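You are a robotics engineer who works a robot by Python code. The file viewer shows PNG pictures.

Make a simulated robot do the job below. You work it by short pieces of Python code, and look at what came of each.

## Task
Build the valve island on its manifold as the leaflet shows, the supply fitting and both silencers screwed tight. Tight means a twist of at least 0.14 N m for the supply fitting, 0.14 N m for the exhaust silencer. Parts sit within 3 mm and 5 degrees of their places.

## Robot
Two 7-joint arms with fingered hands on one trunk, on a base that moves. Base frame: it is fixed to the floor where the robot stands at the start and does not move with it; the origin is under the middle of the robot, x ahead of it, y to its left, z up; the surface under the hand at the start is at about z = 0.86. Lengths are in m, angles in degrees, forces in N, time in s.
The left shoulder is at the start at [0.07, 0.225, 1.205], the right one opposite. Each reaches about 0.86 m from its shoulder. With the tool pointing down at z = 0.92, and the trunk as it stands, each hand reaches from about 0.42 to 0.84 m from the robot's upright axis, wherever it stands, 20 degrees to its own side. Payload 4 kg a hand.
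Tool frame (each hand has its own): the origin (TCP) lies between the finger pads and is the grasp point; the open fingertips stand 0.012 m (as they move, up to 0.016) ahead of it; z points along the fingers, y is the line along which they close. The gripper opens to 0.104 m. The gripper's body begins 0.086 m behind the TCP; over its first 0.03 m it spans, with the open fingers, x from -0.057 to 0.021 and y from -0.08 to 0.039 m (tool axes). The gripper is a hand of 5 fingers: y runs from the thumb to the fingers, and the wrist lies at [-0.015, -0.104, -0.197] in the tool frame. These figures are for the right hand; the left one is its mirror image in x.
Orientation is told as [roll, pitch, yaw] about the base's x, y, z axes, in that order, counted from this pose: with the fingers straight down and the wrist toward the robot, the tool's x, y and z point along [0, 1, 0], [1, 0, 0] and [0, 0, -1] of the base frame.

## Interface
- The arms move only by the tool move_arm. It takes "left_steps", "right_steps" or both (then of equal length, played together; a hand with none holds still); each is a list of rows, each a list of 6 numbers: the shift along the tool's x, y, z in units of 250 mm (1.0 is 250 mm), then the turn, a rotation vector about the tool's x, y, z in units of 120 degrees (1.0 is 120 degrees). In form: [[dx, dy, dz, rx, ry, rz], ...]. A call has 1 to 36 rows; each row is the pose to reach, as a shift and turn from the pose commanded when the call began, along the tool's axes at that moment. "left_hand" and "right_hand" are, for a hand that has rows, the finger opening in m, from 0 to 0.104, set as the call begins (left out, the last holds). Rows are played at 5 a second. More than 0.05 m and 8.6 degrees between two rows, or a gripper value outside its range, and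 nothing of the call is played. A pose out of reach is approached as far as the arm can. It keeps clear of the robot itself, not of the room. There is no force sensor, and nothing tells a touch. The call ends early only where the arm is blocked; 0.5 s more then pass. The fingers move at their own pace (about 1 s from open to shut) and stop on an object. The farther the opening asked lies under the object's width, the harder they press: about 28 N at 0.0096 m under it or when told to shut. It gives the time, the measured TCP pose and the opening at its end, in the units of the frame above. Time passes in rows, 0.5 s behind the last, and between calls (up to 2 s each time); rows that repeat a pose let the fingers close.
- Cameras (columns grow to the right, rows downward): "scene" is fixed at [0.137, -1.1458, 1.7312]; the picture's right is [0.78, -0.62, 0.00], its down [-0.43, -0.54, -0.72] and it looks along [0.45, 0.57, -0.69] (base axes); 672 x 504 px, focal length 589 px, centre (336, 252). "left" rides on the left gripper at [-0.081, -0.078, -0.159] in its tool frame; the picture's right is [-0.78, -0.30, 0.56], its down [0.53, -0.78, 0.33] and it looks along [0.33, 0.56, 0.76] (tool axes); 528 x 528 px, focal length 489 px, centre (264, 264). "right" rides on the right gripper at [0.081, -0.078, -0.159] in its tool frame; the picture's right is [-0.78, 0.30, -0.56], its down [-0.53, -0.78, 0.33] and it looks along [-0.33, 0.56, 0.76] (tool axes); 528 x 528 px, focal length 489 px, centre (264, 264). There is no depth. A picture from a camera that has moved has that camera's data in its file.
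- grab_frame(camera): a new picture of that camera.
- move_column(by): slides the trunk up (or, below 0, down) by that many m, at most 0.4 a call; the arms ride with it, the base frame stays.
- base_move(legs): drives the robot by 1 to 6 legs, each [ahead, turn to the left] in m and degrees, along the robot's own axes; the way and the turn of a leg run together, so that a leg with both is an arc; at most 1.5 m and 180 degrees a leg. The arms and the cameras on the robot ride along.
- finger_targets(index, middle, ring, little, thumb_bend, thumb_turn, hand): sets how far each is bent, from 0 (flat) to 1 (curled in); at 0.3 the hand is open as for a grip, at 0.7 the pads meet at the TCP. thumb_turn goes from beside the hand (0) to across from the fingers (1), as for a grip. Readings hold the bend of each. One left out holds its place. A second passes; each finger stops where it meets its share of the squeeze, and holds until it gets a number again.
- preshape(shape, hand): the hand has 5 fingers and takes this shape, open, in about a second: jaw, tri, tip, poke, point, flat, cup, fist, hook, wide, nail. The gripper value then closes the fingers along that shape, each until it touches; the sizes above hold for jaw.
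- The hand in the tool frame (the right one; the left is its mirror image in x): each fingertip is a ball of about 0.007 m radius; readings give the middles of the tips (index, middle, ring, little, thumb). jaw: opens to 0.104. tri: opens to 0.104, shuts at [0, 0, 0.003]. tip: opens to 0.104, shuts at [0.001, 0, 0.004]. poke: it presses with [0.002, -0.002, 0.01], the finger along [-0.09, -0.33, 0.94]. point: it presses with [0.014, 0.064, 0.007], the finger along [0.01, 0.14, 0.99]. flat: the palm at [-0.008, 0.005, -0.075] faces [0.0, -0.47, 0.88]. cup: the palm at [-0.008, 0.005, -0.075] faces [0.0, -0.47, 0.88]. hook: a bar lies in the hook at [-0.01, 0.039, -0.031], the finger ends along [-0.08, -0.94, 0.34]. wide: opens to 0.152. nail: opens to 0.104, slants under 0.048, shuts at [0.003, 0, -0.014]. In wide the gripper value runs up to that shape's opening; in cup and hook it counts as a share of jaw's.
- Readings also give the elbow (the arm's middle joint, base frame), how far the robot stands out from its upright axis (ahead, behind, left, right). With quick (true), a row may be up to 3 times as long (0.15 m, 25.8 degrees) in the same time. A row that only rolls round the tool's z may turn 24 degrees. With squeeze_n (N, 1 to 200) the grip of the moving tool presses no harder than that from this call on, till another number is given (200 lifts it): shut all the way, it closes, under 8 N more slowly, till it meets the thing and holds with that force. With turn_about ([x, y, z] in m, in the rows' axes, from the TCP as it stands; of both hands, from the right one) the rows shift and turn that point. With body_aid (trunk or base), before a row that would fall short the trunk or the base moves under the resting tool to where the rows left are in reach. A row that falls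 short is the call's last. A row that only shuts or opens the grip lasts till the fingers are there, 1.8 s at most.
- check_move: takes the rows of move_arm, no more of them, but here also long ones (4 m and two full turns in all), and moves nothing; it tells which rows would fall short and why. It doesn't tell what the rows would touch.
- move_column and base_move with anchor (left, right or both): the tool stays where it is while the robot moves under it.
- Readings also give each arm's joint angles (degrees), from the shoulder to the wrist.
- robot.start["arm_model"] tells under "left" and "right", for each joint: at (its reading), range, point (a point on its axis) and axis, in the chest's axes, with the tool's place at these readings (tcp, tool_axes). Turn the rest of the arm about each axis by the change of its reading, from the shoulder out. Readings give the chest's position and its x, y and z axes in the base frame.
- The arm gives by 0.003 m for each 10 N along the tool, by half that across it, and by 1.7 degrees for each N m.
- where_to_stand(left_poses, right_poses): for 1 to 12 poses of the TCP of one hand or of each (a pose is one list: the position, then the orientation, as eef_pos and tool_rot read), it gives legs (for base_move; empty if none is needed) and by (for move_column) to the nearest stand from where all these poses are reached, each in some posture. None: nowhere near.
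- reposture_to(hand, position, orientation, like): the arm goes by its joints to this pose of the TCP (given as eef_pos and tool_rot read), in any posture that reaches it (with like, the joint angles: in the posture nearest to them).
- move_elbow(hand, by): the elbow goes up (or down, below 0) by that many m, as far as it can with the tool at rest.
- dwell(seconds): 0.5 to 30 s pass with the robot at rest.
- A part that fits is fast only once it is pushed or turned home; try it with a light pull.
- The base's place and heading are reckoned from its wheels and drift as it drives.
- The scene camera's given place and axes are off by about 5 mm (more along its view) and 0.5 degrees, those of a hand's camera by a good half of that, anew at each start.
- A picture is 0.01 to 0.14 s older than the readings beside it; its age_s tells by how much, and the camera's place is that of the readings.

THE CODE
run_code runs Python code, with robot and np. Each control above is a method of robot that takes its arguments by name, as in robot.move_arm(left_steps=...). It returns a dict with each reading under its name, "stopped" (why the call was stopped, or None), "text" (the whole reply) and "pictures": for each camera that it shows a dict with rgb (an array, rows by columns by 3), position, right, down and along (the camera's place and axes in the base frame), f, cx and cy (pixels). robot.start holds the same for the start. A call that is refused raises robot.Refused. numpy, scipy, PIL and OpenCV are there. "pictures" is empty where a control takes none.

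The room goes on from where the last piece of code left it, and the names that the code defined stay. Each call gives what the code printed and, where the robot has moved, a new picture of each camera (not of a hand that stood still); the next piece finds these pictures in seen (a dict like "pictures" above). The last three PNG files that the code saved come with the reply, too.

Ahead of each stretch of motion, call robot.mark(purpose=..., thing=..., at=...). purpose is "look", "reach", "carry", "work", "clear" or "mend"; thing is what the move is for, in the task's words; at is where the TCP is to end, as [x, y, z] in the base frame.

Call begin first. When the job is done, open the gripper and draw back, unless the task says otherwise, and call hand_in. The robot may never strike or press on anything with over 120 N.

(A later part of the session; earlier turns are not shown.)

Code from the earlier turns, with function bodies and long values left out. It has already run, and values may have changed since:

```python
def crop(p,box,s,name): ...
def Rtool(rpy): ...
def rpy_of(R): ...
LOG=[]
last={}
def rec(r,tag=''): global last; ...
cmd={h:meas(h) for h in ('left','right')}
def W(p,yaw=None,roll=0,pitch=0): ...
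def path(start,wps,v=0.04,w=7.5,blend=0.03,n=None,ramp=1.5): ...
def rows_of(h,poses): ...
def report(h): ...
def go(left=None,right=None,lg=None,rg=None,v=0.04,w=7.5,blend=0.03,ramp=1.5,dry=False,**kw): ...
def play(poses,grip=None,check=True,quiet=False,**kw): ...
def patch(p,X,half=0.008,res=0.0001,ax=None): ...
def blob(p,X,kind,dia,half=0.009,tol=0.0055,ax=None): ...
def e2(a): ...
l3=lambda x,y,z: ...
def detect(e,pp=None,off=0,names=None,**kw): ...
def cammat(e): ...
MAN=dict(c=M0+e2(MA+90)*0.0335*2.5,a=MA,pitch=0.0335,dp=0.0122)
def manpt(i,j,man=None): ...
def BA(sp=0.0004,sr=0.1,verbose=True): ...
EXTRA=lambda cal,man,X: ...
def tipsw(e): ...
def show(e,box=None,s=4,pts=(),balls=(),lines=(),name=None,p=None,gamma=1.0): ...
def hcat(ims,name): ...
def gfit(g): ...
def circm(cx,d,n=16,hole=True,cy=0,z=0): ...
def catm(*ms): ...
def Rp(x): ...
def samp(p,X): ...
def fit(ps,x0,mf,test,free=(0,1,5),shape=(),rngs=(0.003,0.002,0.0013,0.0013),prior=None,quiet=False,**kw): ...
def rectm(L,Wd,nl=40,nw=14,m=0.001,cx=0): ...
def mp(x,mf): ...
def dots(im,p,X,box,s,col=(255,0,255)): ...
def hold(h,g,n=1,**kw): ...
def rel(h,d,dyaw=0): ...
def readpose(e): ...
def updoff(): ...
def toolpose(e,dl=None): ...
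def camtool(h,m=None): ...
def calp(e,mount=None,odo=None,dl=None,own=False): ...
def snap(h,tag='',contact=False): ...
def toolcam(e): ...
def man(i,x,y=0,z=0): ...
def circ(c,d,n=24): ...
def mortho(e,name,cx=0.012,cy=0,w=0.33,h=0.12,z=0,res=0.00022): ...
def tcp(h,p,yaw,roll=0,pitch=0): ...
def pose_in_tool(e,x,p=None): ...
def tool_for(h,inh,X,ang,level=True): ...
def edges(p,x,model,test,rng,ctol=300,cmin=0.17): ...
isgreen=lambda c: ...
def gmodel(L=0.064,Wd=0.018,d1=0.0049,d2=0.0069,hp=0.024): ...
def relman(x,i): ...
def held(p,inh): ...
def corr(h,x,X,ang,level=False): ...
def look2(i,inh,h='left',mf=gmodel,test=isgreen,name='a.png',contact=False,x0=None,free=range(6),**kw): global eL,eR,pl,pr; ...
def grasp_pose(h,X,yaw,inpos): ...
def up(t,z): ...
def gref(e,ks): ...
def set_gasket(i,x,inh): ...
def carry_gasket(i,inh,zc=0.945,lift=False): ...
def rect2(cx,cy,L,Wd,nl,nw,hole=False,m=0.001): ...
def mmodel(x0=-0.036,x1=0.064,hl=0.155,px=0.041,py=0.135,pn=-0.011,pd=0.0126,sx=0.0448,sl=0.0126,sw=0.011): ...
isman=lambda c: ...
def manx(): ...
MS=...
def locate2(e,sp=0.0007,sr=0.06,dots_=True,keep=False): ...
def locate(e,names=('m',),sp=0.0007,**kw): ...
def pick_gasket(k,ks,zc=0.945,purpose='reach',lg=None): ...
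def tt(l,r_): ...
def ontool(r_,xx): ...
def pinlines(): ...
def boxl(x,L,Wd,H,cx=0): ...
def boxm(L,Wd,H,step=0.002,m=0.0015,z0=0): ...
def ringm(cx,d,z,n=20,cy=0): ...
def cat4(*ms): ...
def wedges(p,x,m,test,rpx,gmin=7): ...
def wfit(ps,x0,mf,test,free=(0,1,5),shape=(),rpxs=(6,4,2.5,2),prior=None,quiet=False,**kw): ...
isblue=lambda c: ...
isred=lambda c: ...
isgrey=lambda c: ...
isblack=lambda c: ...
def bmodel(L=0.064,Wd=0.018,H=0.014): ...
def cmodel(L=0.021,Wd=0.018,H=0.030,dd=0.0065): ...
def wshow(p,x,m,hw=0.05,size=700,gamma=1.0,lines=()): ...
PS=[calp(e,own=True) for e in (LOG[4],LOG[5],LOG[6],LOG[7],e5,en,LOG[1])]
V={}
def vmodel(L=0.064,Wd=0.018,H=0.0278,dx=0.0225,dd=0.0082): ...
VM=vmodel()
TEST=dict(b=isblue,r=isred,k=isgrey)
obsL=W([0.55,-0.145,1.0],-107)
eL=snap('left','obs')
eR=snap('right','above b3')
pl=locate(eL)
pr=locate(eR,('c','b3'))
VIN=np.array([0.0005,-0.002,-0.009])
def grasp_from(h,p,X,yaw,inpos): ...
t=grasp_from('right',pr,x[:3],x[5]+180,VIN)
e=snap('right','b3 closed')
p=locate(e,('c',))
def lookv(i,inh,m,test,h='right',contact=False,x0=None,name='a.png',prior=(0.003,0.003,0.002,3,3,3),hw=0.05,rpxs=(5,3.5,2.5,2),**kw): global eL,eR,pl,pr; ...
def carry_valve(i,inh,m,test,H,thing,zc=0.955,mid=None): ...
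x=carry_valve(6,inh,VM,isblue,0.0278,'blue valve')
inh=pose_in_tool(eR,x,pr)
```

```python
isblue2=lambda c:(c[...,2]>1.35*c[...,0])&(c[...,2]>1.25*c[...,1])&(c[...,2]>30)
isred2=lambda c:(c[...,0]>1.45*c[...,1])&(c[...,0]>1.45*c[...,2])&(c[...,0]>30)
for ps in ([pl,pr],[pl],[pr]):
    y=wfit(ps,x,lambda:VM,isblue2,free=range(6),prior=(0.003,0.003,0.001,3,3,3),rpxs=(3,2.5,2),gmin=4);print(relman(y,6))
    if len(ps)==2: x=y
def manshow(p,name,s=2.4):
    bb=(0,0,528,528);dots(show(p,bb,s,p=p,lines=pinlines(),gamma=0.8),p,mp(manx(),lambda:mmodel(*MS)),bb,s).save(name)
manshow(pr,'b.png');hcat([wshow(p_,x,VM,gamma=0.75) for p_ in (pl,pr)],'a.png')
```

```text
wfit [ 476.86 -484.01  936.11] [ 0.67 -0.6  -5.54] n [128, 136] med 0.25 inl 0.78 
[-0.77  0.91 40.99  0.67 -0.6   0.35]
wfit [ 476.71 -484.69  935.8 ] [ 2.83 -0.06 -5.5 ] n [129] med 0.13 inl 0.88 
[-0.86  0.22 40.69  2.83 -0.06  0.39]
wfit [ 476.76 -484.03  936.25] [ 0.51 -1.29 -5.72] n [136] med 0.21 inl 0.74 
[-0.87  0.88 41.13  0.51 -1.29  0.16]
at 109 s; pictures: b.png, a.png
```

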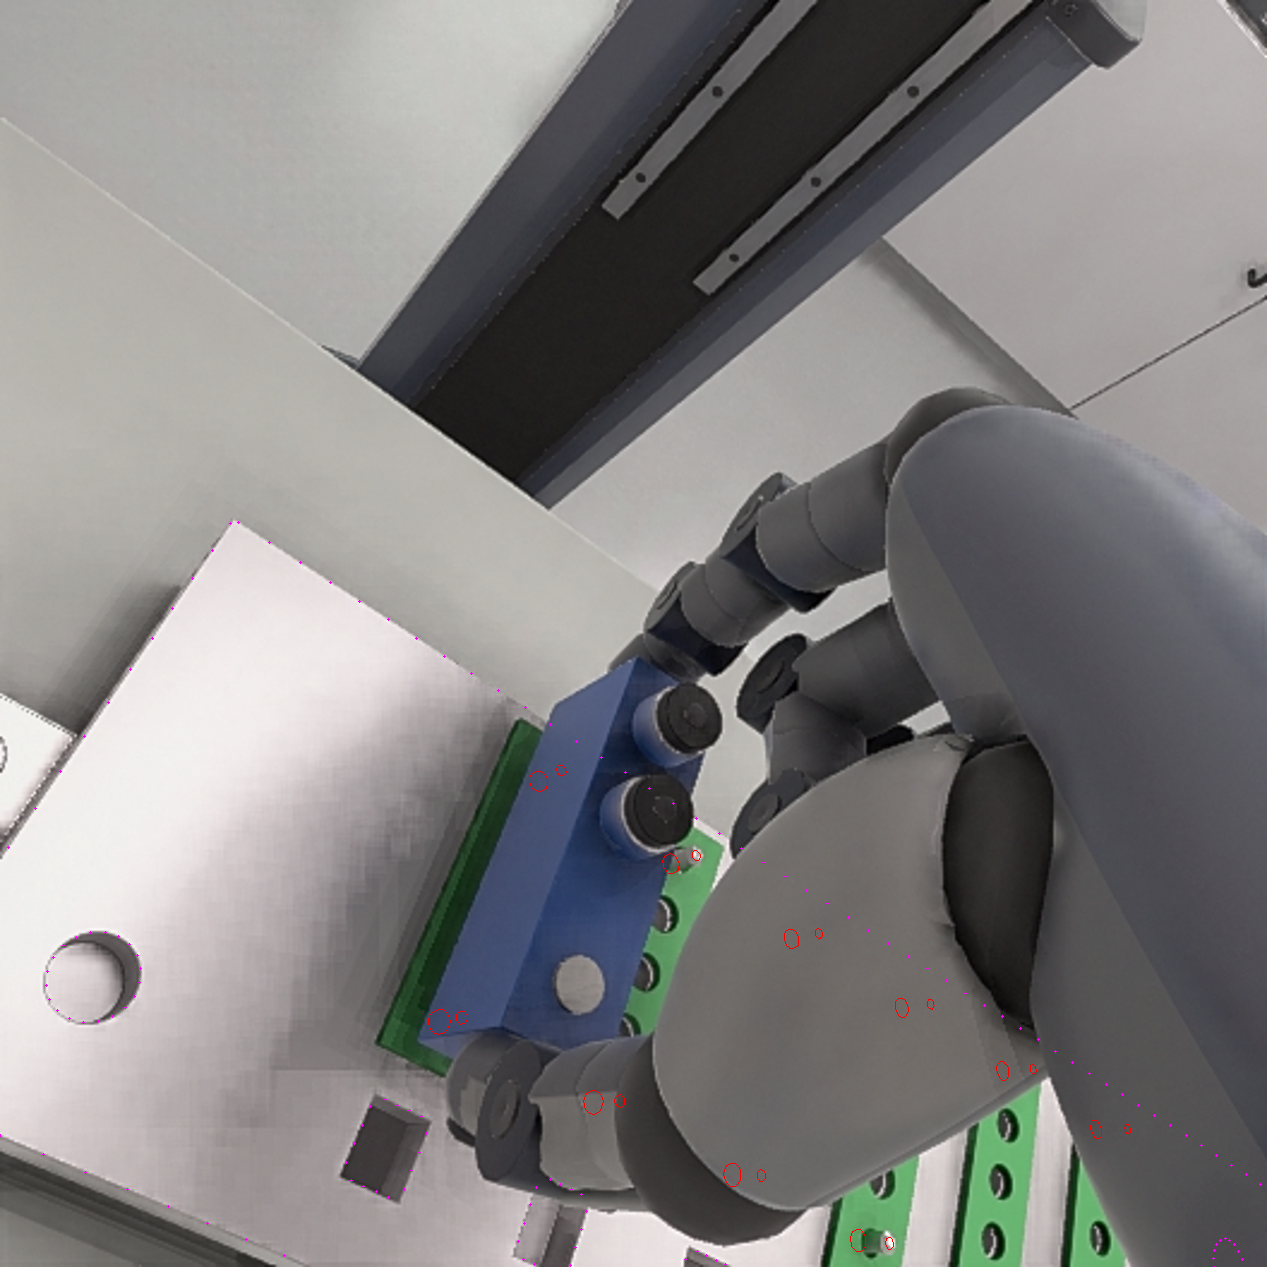

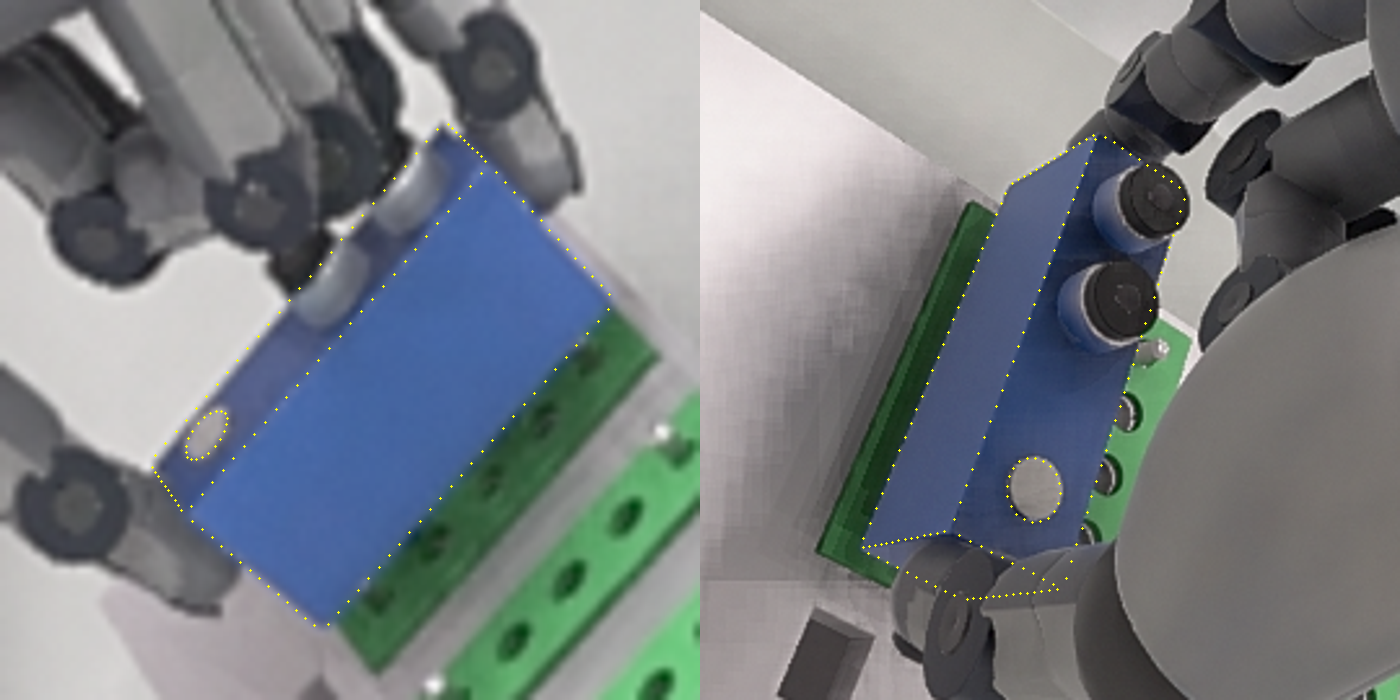

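```python
def foot(x,H): y=x.copy();y[:3]=x[:3]-Rp(x)@[0,0,H];return y
def lower_valve(i,x,H,zs,h='right',level=False):
    f=foot(x,H);play({h:[corr(h,f,man(i,0,0,z),MAN['a'],level) for z in zs]})
lower_valve(6,x,0.0278,[0.011,0.0105,0.007,0.003])
x=lookv(6,inh,VM,isblue2,contact=True,gmin=4);print('foot',relman(foot(x,0.0278),6))
```

```text
right t 110.0 pos [ 0.4772 -0.4878  0.917 ] [0.0, 0.0, 174.4] dev mm [ 0.1 -1.9  1.5] deg [ 0.    0.   -0.04] gap 0.0546 q [  59.   17.  -83.   91.   96.  -99. -105.]
loc2 left 217 med 0.12 0 [-0.15 -0.65 -0.48 -0.06  0.02  0.01]
loc2 right 56 med 0.19 0 [-0.14  0.97  0.91 -0.01 -0.   -0.01]
wfit [ 477.52 -485.14  926.55] [ 0.72 -0.54 -5.61] n [129, 134] med 0.26 inl 0.76 
rel [-0.   -0.15 31.43  0.72 -0.54  0.27] true-cmd [ 0.17 -0.2   2.03] inh [-0.95 -0.15 -9.07]
foot [ 0.26  0.2   3.63  0.72 -0.54  0.27]
at 110 s; pictures: scene, right, a.png
```

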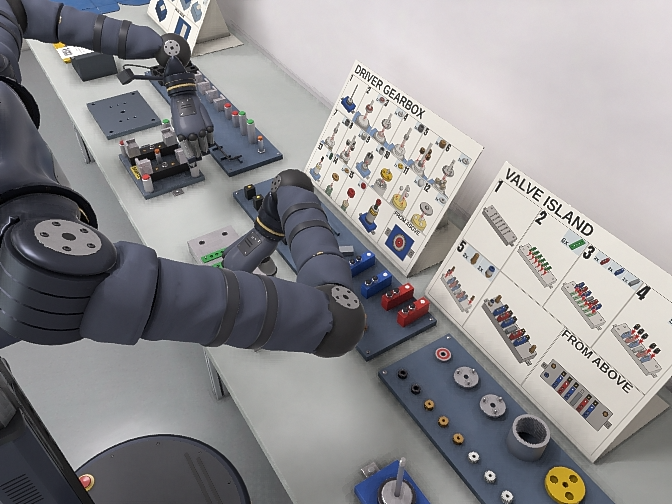

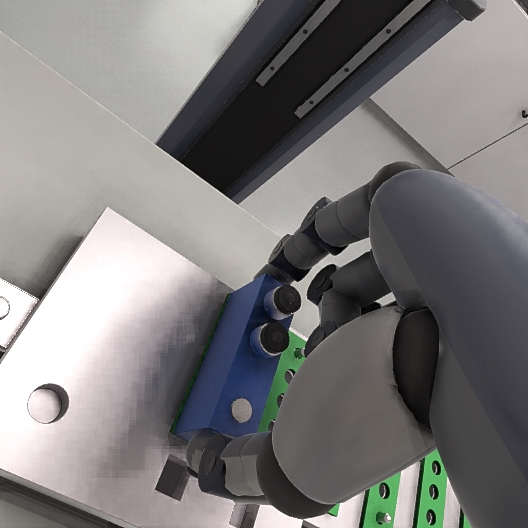

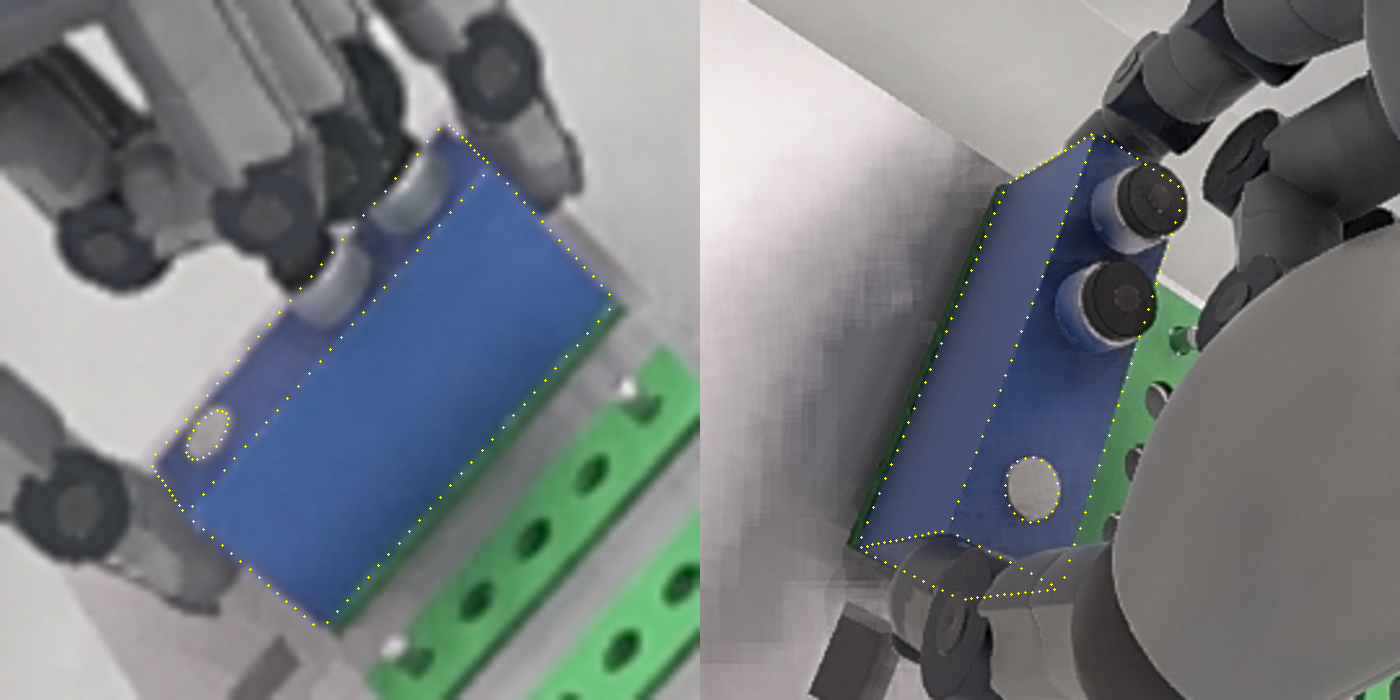

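```python
robot.mark(purpose='work',thing='blue valve',at=list(map(float,cmd['right'][0]-[0,0,0.001])))
seat=rel('right',[0,0,-0.001])
play({'right':[rel('right',[0,0,-0.003]),rel('right',[0,0,-0.0055])]})
x=lookv(6,inh,VM,isblue2,contact=True,gmin=4);print('foot',relman(foot(x,0.0278),6))
```

```text
right t 110.7 pos [ 0.4771 -0.4855  0.9154] [0.0, 0.1, 174.4] dev mm [-0.   0.4  5.4] deg [-0.01 -0.1  -0.04] gap 0.0544 q [  59.   17.  -83.   91.   96.  -99. -105.]
loc2 left 217 med 0.12 0 [-0.61 -0.99 -0.3  -0.02  0.01 -0.01]
loc2 right 54 med 0.21 0 [-0.2  -0.01  1.27  0.01 -0.01 -0.  ]
wfit [ 477.27 -485.06  926.59] [ 0.48 -0.32 -5.55] n [132, 134] med 0.27 inl 0.79 
rel [-0.26 -0.1  31.47  0.48 -0.32  0.34] true-cmd [-0.01 -0.06  6.79] inh [-0.88 -0.1  -9.84]
foot [-0.11  0.13  3.67  0.48 -0.32  0.34]
at 111 s; pictures: scene, a.png
```

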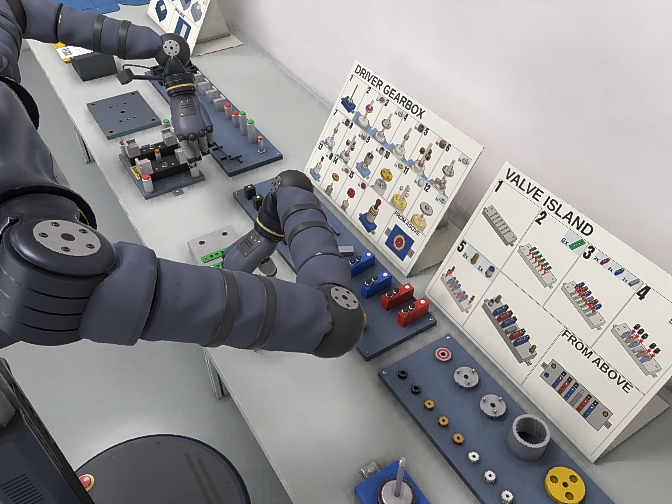

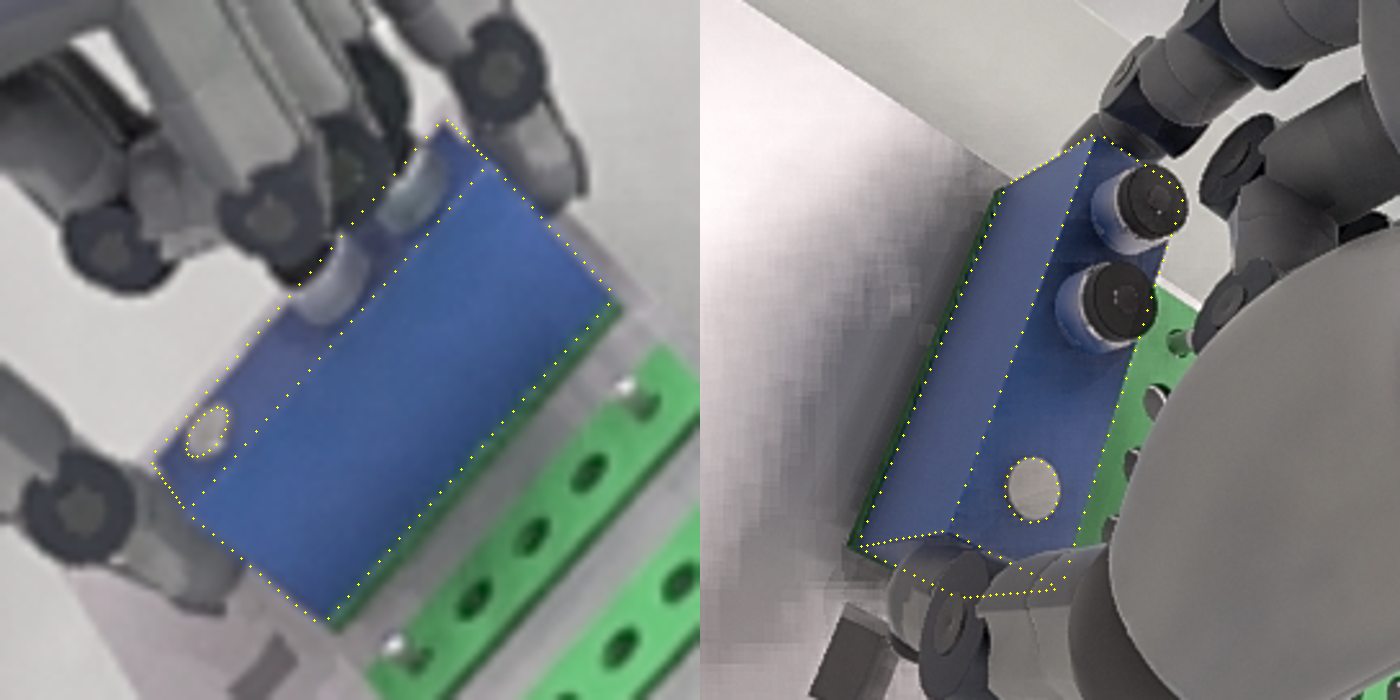

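```python
zpush=cmd['right'][0][2]
play({'right':[rel('right',[0,0,0.004]),rel('right',[0,0,0.0075])]})
x=lookv(6,inh,VM,isblue2,contact=True,gmin=4);print('foot',relman(foot(x,0.0278),6))
```

```text
right t 111.4 pos [ 0.4763 -0.4861  0.918 ] [0.1, 0.0, 174.4] dev mm [-0.8 -0.2  0.5] deg [-0.1   0.01 -0.04] gap 0.054 q [  59.   17.  -83.   91.   96.  -99. -105.]
loc2 left 224 med 0.12 0 [ 0.04 -0.84 -0.69 -0.04  0.02 -0.  ]
loc2 right 55 med 0.22 0 [ 0.04  0.29  0.18  0.01 -0.01  0.01]
wfit [ 477.28 -485.12  926.63] [ 0.42 -0.4  -5.54] n [130, 136] med 0.28 inl 0.75 
rel [-0.25 -0.15 31.51  0.42 -0.4   0.35] true-cmd [-0.12 -0.23  0.35] inh [-0.99 -0.2  -8.82]
foot [-0.05  0.05  3.71  0.42 -0.4   0.35]
at 111 s; pictures: scene, a.png
```

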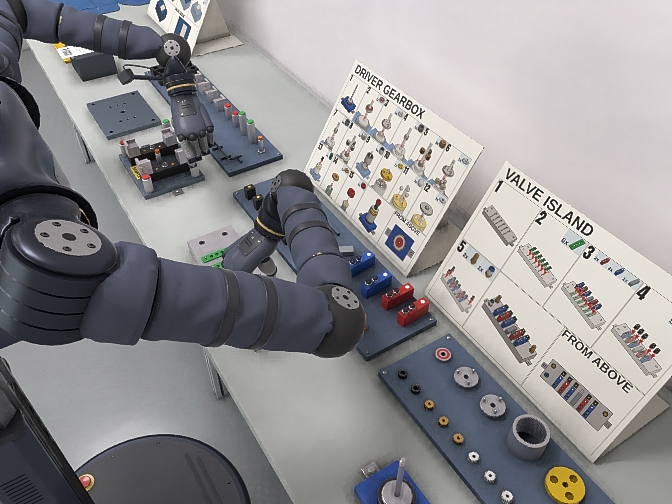

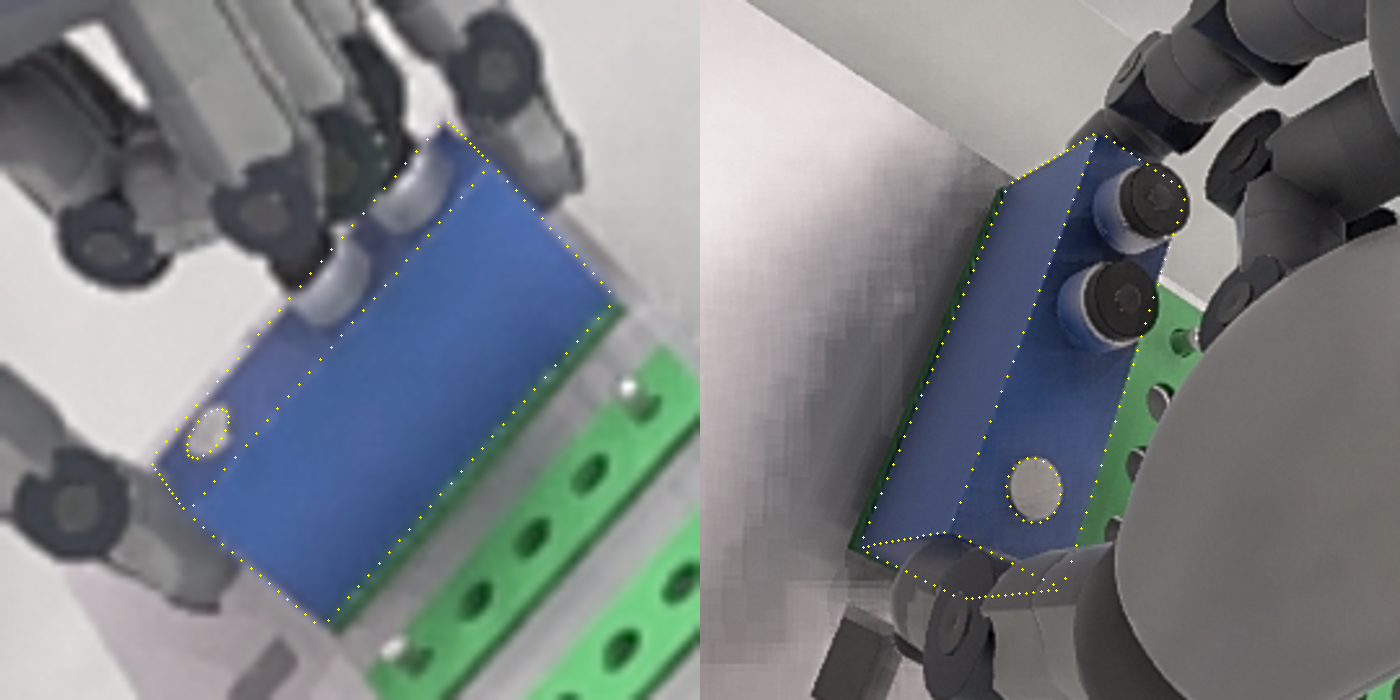

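```python
play({'right':[rel('right',[0,0,0.0015])]})
x=lookv(6,inh,VM,isblue2,contact=True,gmin=4);print('foot',relman(foot(x,0.0278),6))
```

```text
right t 111.7 pos [ 0.4763 -0.4862  0.9183] [0.1, -0.1, 174.4] dev mm [-0.8 -0.3 -0.7] deg [-0.09  0.11 -0.04] gap 0.054 q [  59.   17.  -83.   91.   96.  -99. -105.]
loc2 left 222 med 0.11 0 [ 0.03 -0.94 -0.59 -0.05  0.02  0.01]
loc2 right 58 med 0.21 0 [ 0.14  0.32  0.1   0.   -0.01 -0.01]
wfit [ 477.31 -485.09  926.62] [ 0.45 -0.38 -5.58] n [129, 134] med 0.28 inl 0.74 
rel [-0.21 -0.13 31.51  0.45 -0.38  0.3 ] true-cmd [-0.06 -0.24 -0.94] inh [-1.02 -0.16 -8.61]
foot [-0.03  0.09  3.71  0.45 -0.38  0.3 ]
at 112 s; pictures: scene, a.png
```

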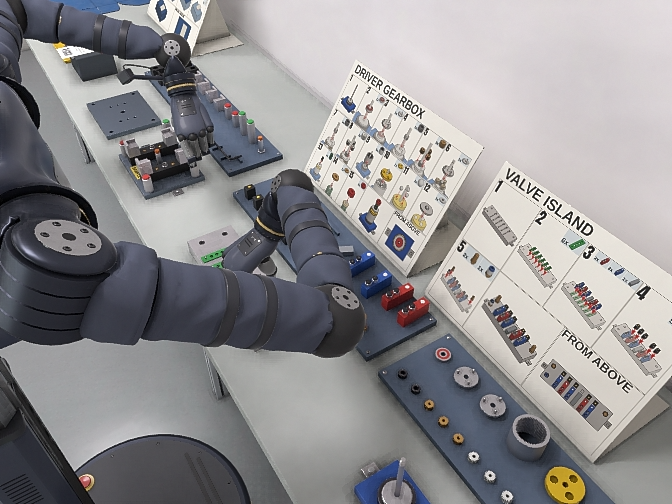

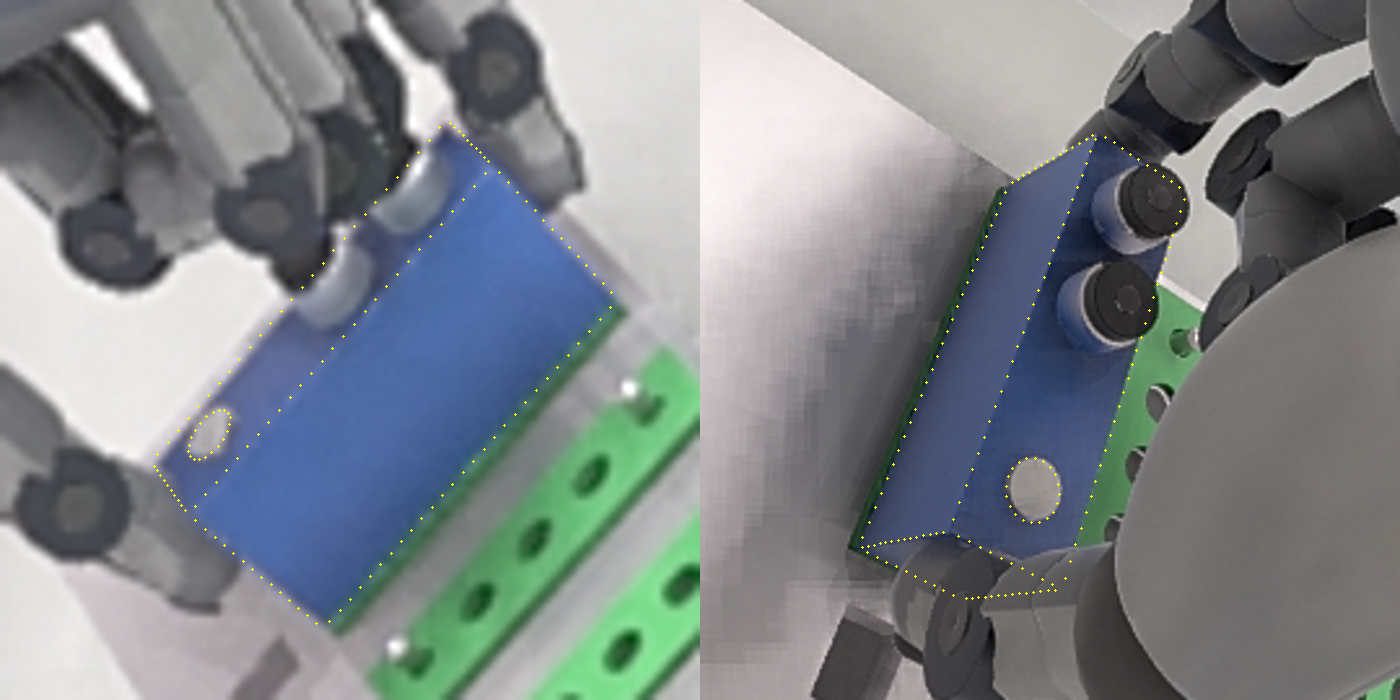

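```python
SEAT={6:x.copy()}
def pick_valve(n,m,test,thing,vin,zc=0.965,purpose='reach',g0=0.082,sq=20,mid=None):
    v=V[n];t=grasp_pose('right',v[:3],v[5],vin)
    robot.mark(purpose=purpose,thing=thing,at=list(map(float,t[0])))
    wp=[up(cmd['right'],zc)]+(mid or [])+[up(t,zc),up(t,t[0][2]+0.03),t]
    ps=path(cmd['right'],wp,0.035,8.0,0.025);print(len(ps))
    if len(ps)>36: play({'right':ps[:len(ps)//2]},quiet=True);ps=ps[len(ps)//2:]
    play({'right':ps})
    hold('right',0,n=4,squeeze_n=sq)
    e=snap('right',n+' closed');p=calp(e)
    x=wfit(p,v,lambda:m,test,free=(0,1,5),rpxs=(7,4,2.5,2));inh=pose_in_tool(e,x,p);print('inh',inh[0],last['right_fingertips'][0],last['right_fingertips'][4])
    wshow(p,x,m,hw=0.06,size=800,gamma=0.75).save('b.png');return inh
robot.mark(purpose='clear',thing='blue valve',at=list(map(float,cmd['right'][0])))
t=rel('right',[0,0,-0.002]);play({'right':[t,t,t]},{'right':0.082})
inh=pick_valve('r2',VM,isred2,'red valve',np.array([0.0,-0.001,-0.009]))
```

```text
right t 112.8 pos [ 0.4768 -0.486   0.9185] [0.1, 0.1, 174.4] dev mm [-0.3 -0.1  1.5] deg [-0.11 -0.09 -0.04] gap 0.0839 q [  59.   17.  -83.   91.   96.  -99. -105.]
27
right t 118.6 pos [ 0.7082 -0.6758  0.8961] [0.1, 0.1, -0.9] dev mm [-2.1 -0.5  0.9] deg [ 0.1   0.1  -0.08] gap 0.0832 q [ 46.  40. -63.  92.  31. -60.  48.]
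right t 120.8 pos [ 0.7083 -0.6759  0.8961] [0.2, 0.1, -0.9] dev mm [-2.  -0.6  0.9] deg [ 0.2   0.1  -0.08] gap 0.0555 q [ 46.  40. -63.  92.  31. -60.  48.]
wfit [ 709.92 -676.16  904.9 ] [ 0.    0.   -1.93] n [134] med 0.34 inl 0.72 
inh [ 0.0001  0.0003 -0.0089] [-0.0004, 0.0359, 0.0043] [-0.0004, -0.0356, 0.0032]
at 121 s; pictures: scene, right, b.png
```

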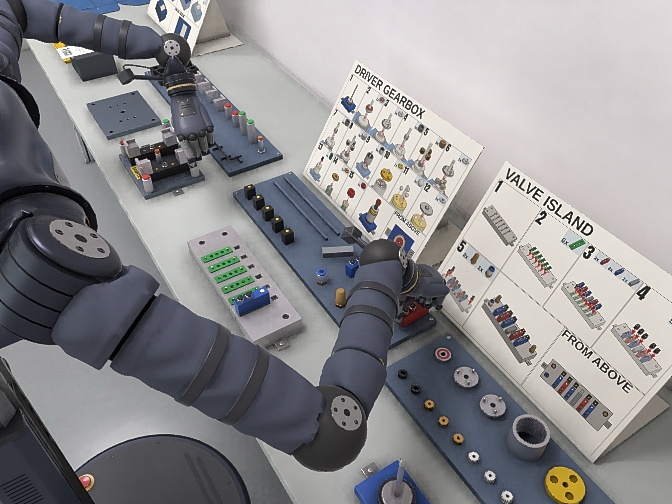

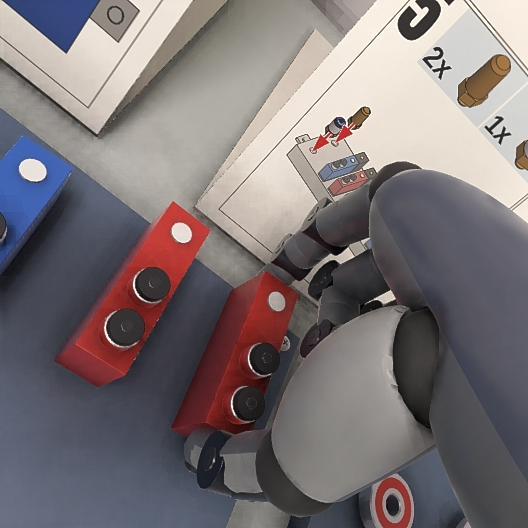

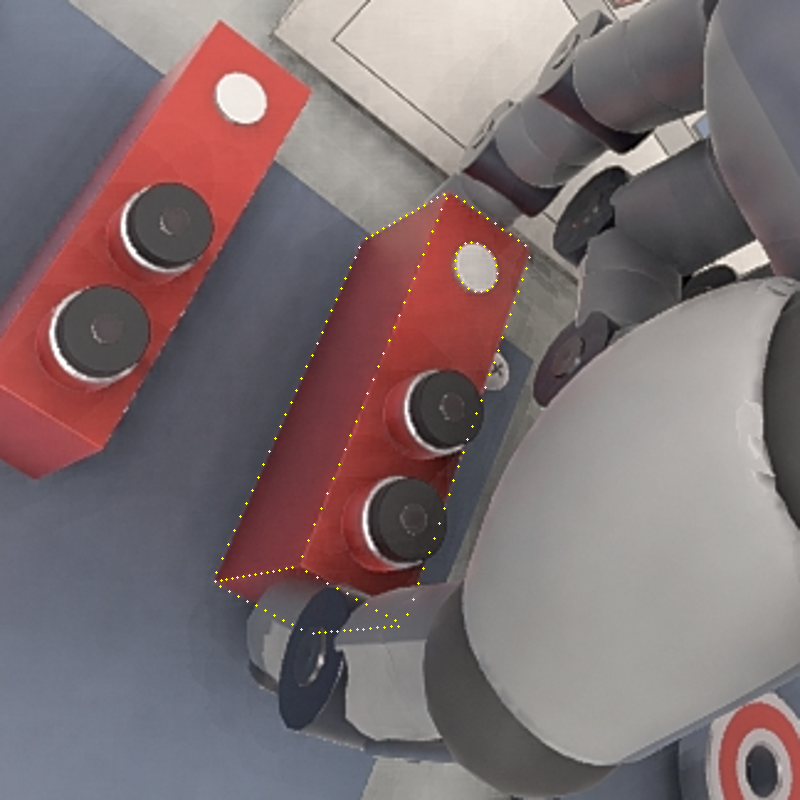

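```python
def carry_valve(i,inh,m,test,H,thing,zc=0.970,mid=None):
    t=tool_for('right',inh,man(i,0,0,0.0125+H),MAN['a'],False)
    robot.mark(purpose='carry',thing=thing,at=list(map(float,t[0]-[0,0,0.01])))
    go(right=[up(cmd['right'],zc)]+(mid or [])+[up(t,zc),t],blend=0.02,v=0.035)
    x=lookv(i,inh,m,test,gmin=4);print('foot',relman(foot(x,H),i));return x
x=carry_valve(5,inh,VM,isred2,0.0278,'red valve');inh=pose_in_tool(eR,x,pr)
for ps in ([pl],[pr]): print(relman(foot(wfit(ps,x,lambda:VM,isred2,free=range(6),prior=(0.003,0.003,0.0005,3,3,3),rpxs=(2.5,2),gmin=4),0.0278),5))
```

```text
right t 124.1 pos [ 0.4802 -0.4502  0.9268] [0.0, -0.1, -4.9] dev mm [-0.4  1.   1. ] deg [-0.01 -0.1  -0.13] gap 0.0559 q [  38.   18.  -84.  126.    3. -107.   85.]
loc2 left 224 med 0.12 0 [ 0.1  -1.13 -1.09 -0.03  0.01  0.03]
loc2 right 93 med 0.17 0 [-1.13  0.91  1.02  0.06 -0.04 -0.05]
wfit [ 479.96 -451.25  935.28] [-0.24  0.06 -2.34] n [134, 139] med 0.22 inl 0.75 
rel [-1.05  0.75 40.16 -0.24  0.06  3.54] true-cmd [-1.17  0.26  1.79] inh [-0.21  0.61 -7.71]
foot [-1.07  0.63 12.36 -0.24  0.06  3.54]
wfit [ 479.99 -451.97  935.05] [ 1.97 -0.27 -2.55] n [135] med 0.19 inl 0.81 
[-0.87  1.   12.15  1.97 -0.27  3.34]
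wfit [ 479.94 -451.21  935.33] [-0.34  0.17 -2.36] n [139] med 0.14 inl 0.88 
[-1.14  0.62 12.41 -0.34  0.17  3.53]
at 124 s; pictures: scene, right, a.png
```

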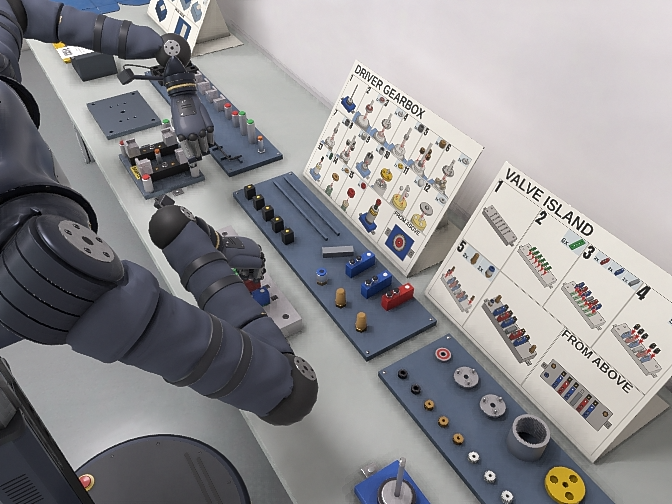

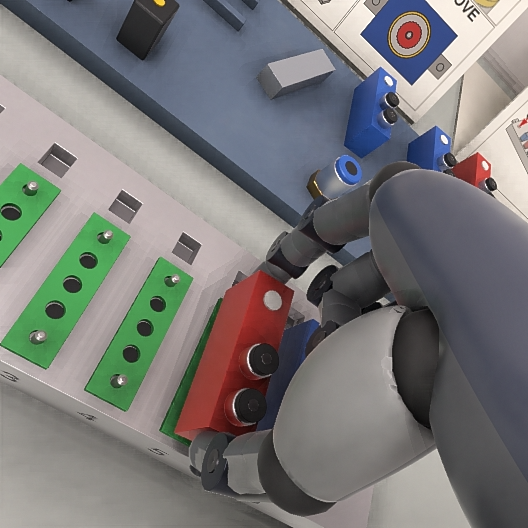

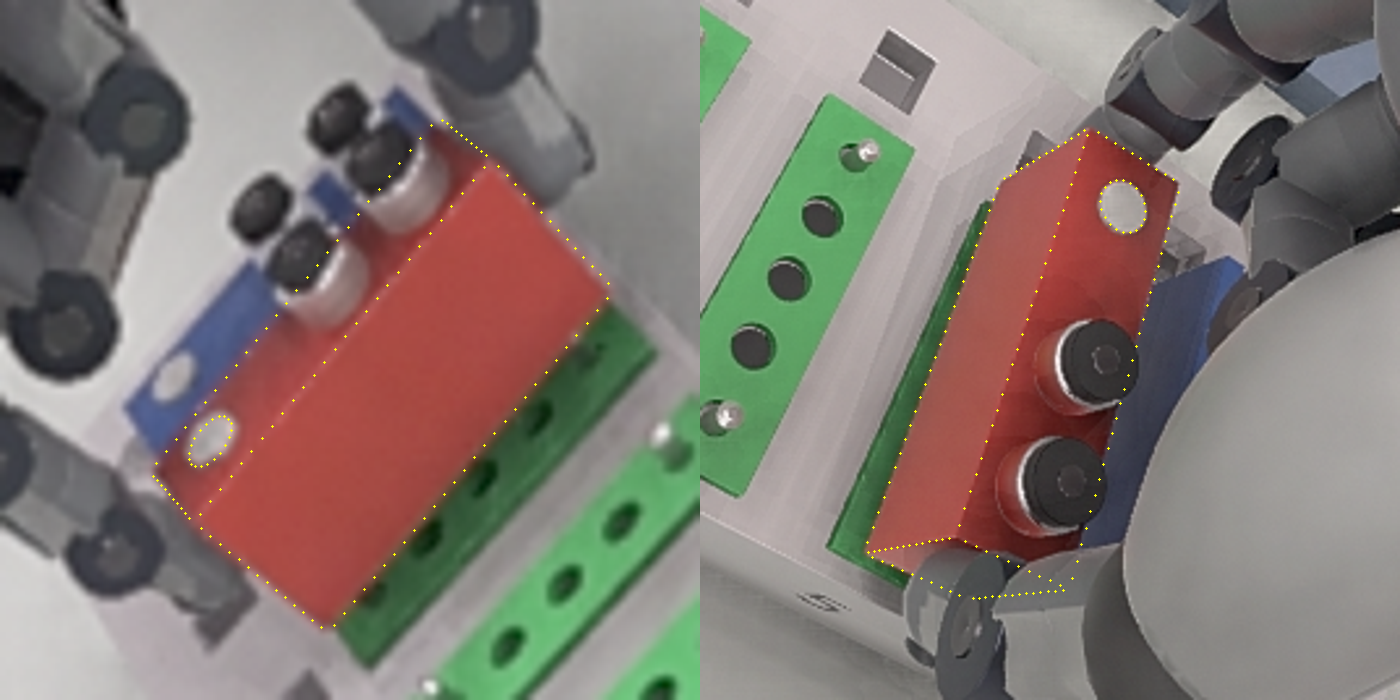

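```python
def seat_valve(i,x,inh,m,test,H,thing):
    lower_valve(i,x,H,[0.0115,0.011,0.007,0.0028])
    x=lookv(i,inh,m,test,contact=True,gmin=4,name='c.png');f=relman(foot(x,H),i);print('foot',f)
    if f[2]>5.0: return x,False
    robot.mark(purpose='work',thing=thing,at=list(map(float,cmd['right'][0])))
    play({'right':[rel('right',[0,0,z]) for z in (-0.003,-0.005,-0.005,0.0,0.0035)]})
    x=lookv(i,inh,m,test,contact=True,gmin=4,x0=x);f2=relman(foot(x,H),i);print('foot',f2)
    return x,f2[2]<4.2
x,ok=seat_valve(5,x,inh,VM,isred2,0.0278,'red valve');print(ok)
```

```text
right t 125.3 pos [ 0.4813 -0.4521  0.921 ] [0.4, -0.1, -8.5] dev mm [-0.2 -0.1  4.8] deg [ 0.38 -0.16 -0.18] gap 0.0551 q [  37.   17.  -83.  124.    2. -108.   86.]
loc2 left 227 med 0.14 0 [-0.29 -0.6  -0.81 -0.05  0.    0.06]
loc2 right 96 med 0.17 0 [-0.88  0.33  0.52  0.01 -0.   -0.01]
wfit [ 481.86 -449.96  931.55] [-2.06  1.26 -8.29] n [134, 141] med 0.24 inl 0.77 
rel [ 0.71  2.22 36.43 -2.06  1.26 -2.41] true-cmd [-0.76  0.58  6.44] inh [ 1.67  0.89 -8.88]
foot [ 0.05  1.25  8.66 -2.06  1.26 -2.41]
False
at 125 s; pictures: scene, right, c.png
```

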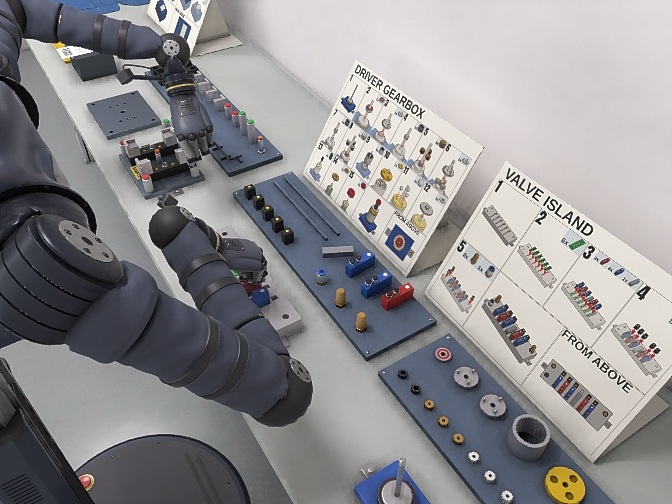

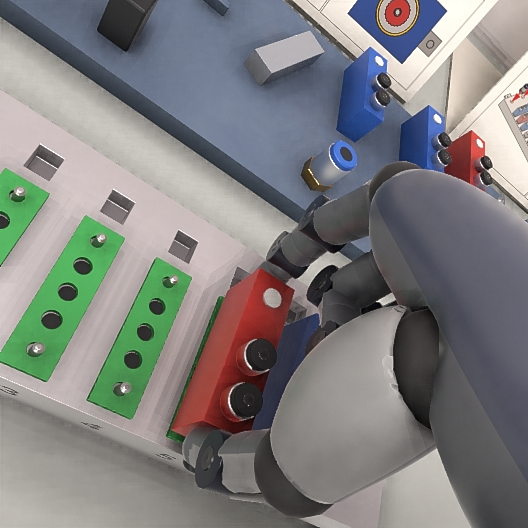

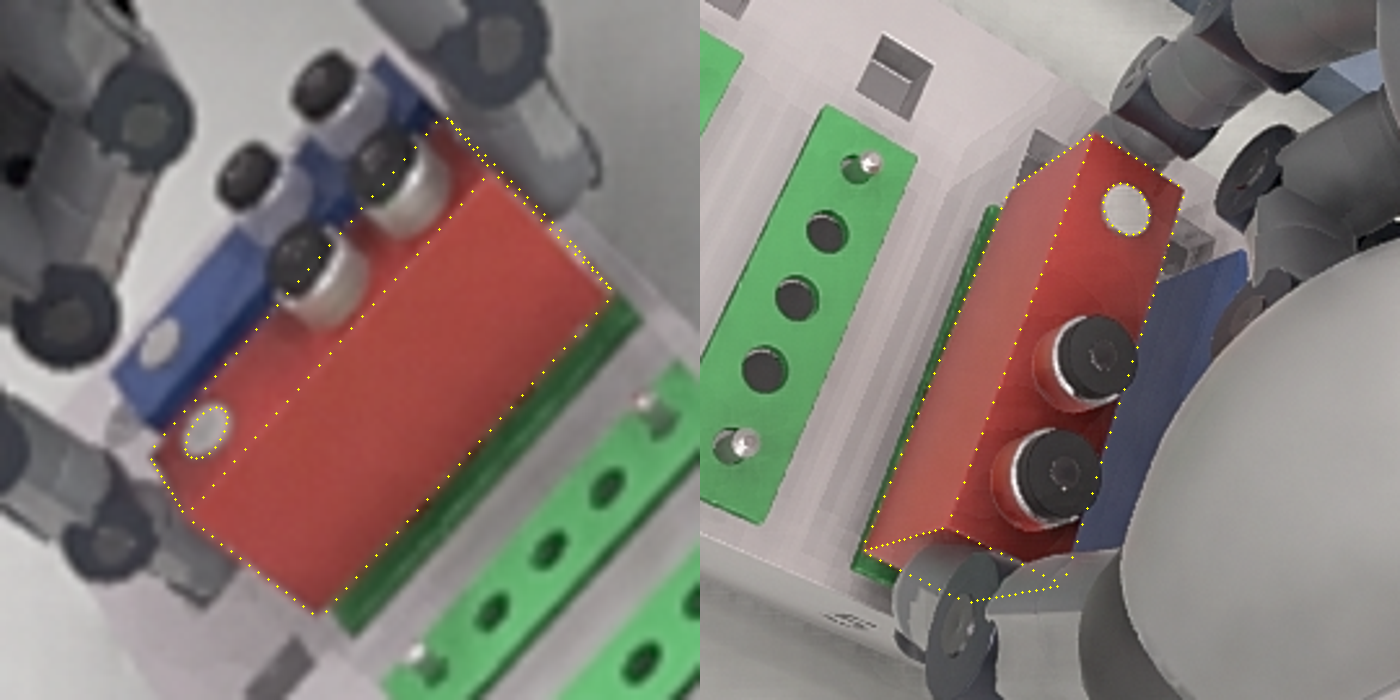

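```python
robot.mark(purpose='mend',thing='red valve',at=list(map(float,cmd['right'][0])))
print(last['right_fingertips'],last['right_bend'],[ (e['tag'],e['tips'][[0,4]].tolist()) for e in LOG if e['cam']=='right'][-3:])
play({'right':[rel('right',[0,0,0.005]),rel('right',[0,0,0.0085])]})
x=lookv(5,pose_in_tool(eR,x,pr),VM,isred2,gmin=4);print('foot',relman(foot(x,0.0278),5),last['right_fingertips']);inh=pose_in_tool(eR,x,pr)
rs=[e for e in LOG if e['cam']=='right'][-4:]
hcat([show(e,(160,240,320,520),2.3,p=toolcam(e),gamma=0.7) for e in rs],'b.png')
```

```text
[[0.0013, 0.0362, 0.0039], [-0.0095, -0.003, -0.0585], [-0.0253, -0.0043, -0.0649], [-0.0372, -0.0051, -0.071], [0.0007, -0.0361, 0.0029]] [0.47, 1.0, 1.0, 1.0, 0.52, 1.0] [('r2 closed', [[-0.0004, 0.0359, 0.0043], [-0.0004, -0.0356, 0.0032]]), ('S5', [[0.0013, 0.0362, 0.0039], [-0.0017, -0.0369, 0.0028]]), ('S5', [[0.0013, 0.0362, 0.0039], [0.0007, -0.0361, 0.0029]])]
right t 126.0 pos [ 0.4823 -0.4509  0.9249] [0.0, 0.0, -8.3] dev mm [0.8 1.1 0.2] deg [0.   0.   0.02] gap 0.0552 q [  37.   17.  -83.  124.    2. -109.   86.]
loc2 left 229 med 0.11 0 [ 0.   -0.94 -0.89 -0.08  0.01 -0.02]
loc2 right 94 med 0.15 0 [-0.99  0.52  0.35  0.05 -0.03 -0.04]
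wfit [ 481.7  -451.16  933.58] [ 0.66  0.42 -8.2 ] n [129, 139] med 0.23 inl 0.79 
rel [ 0.67  1.02 38.46  0.66  0.42 -2.31] true-cmd [-0.7  -0.09  0.83] inh [ 1.08  0.74 -8.03]
foot [ 0.48  1.35 10.66  0.66  0.42 -2.31] [[0.0013, 0.0362, 0.0039], [-0.0095, -0.003, -0.0585], [-0.0253, -0.0043, -0.0649], [-0.0372, -0.0051, -0.071], [0.0007, -0.0361, 0.0029]]
at 126 s; pictures: scene, right, a.png, b.png
```

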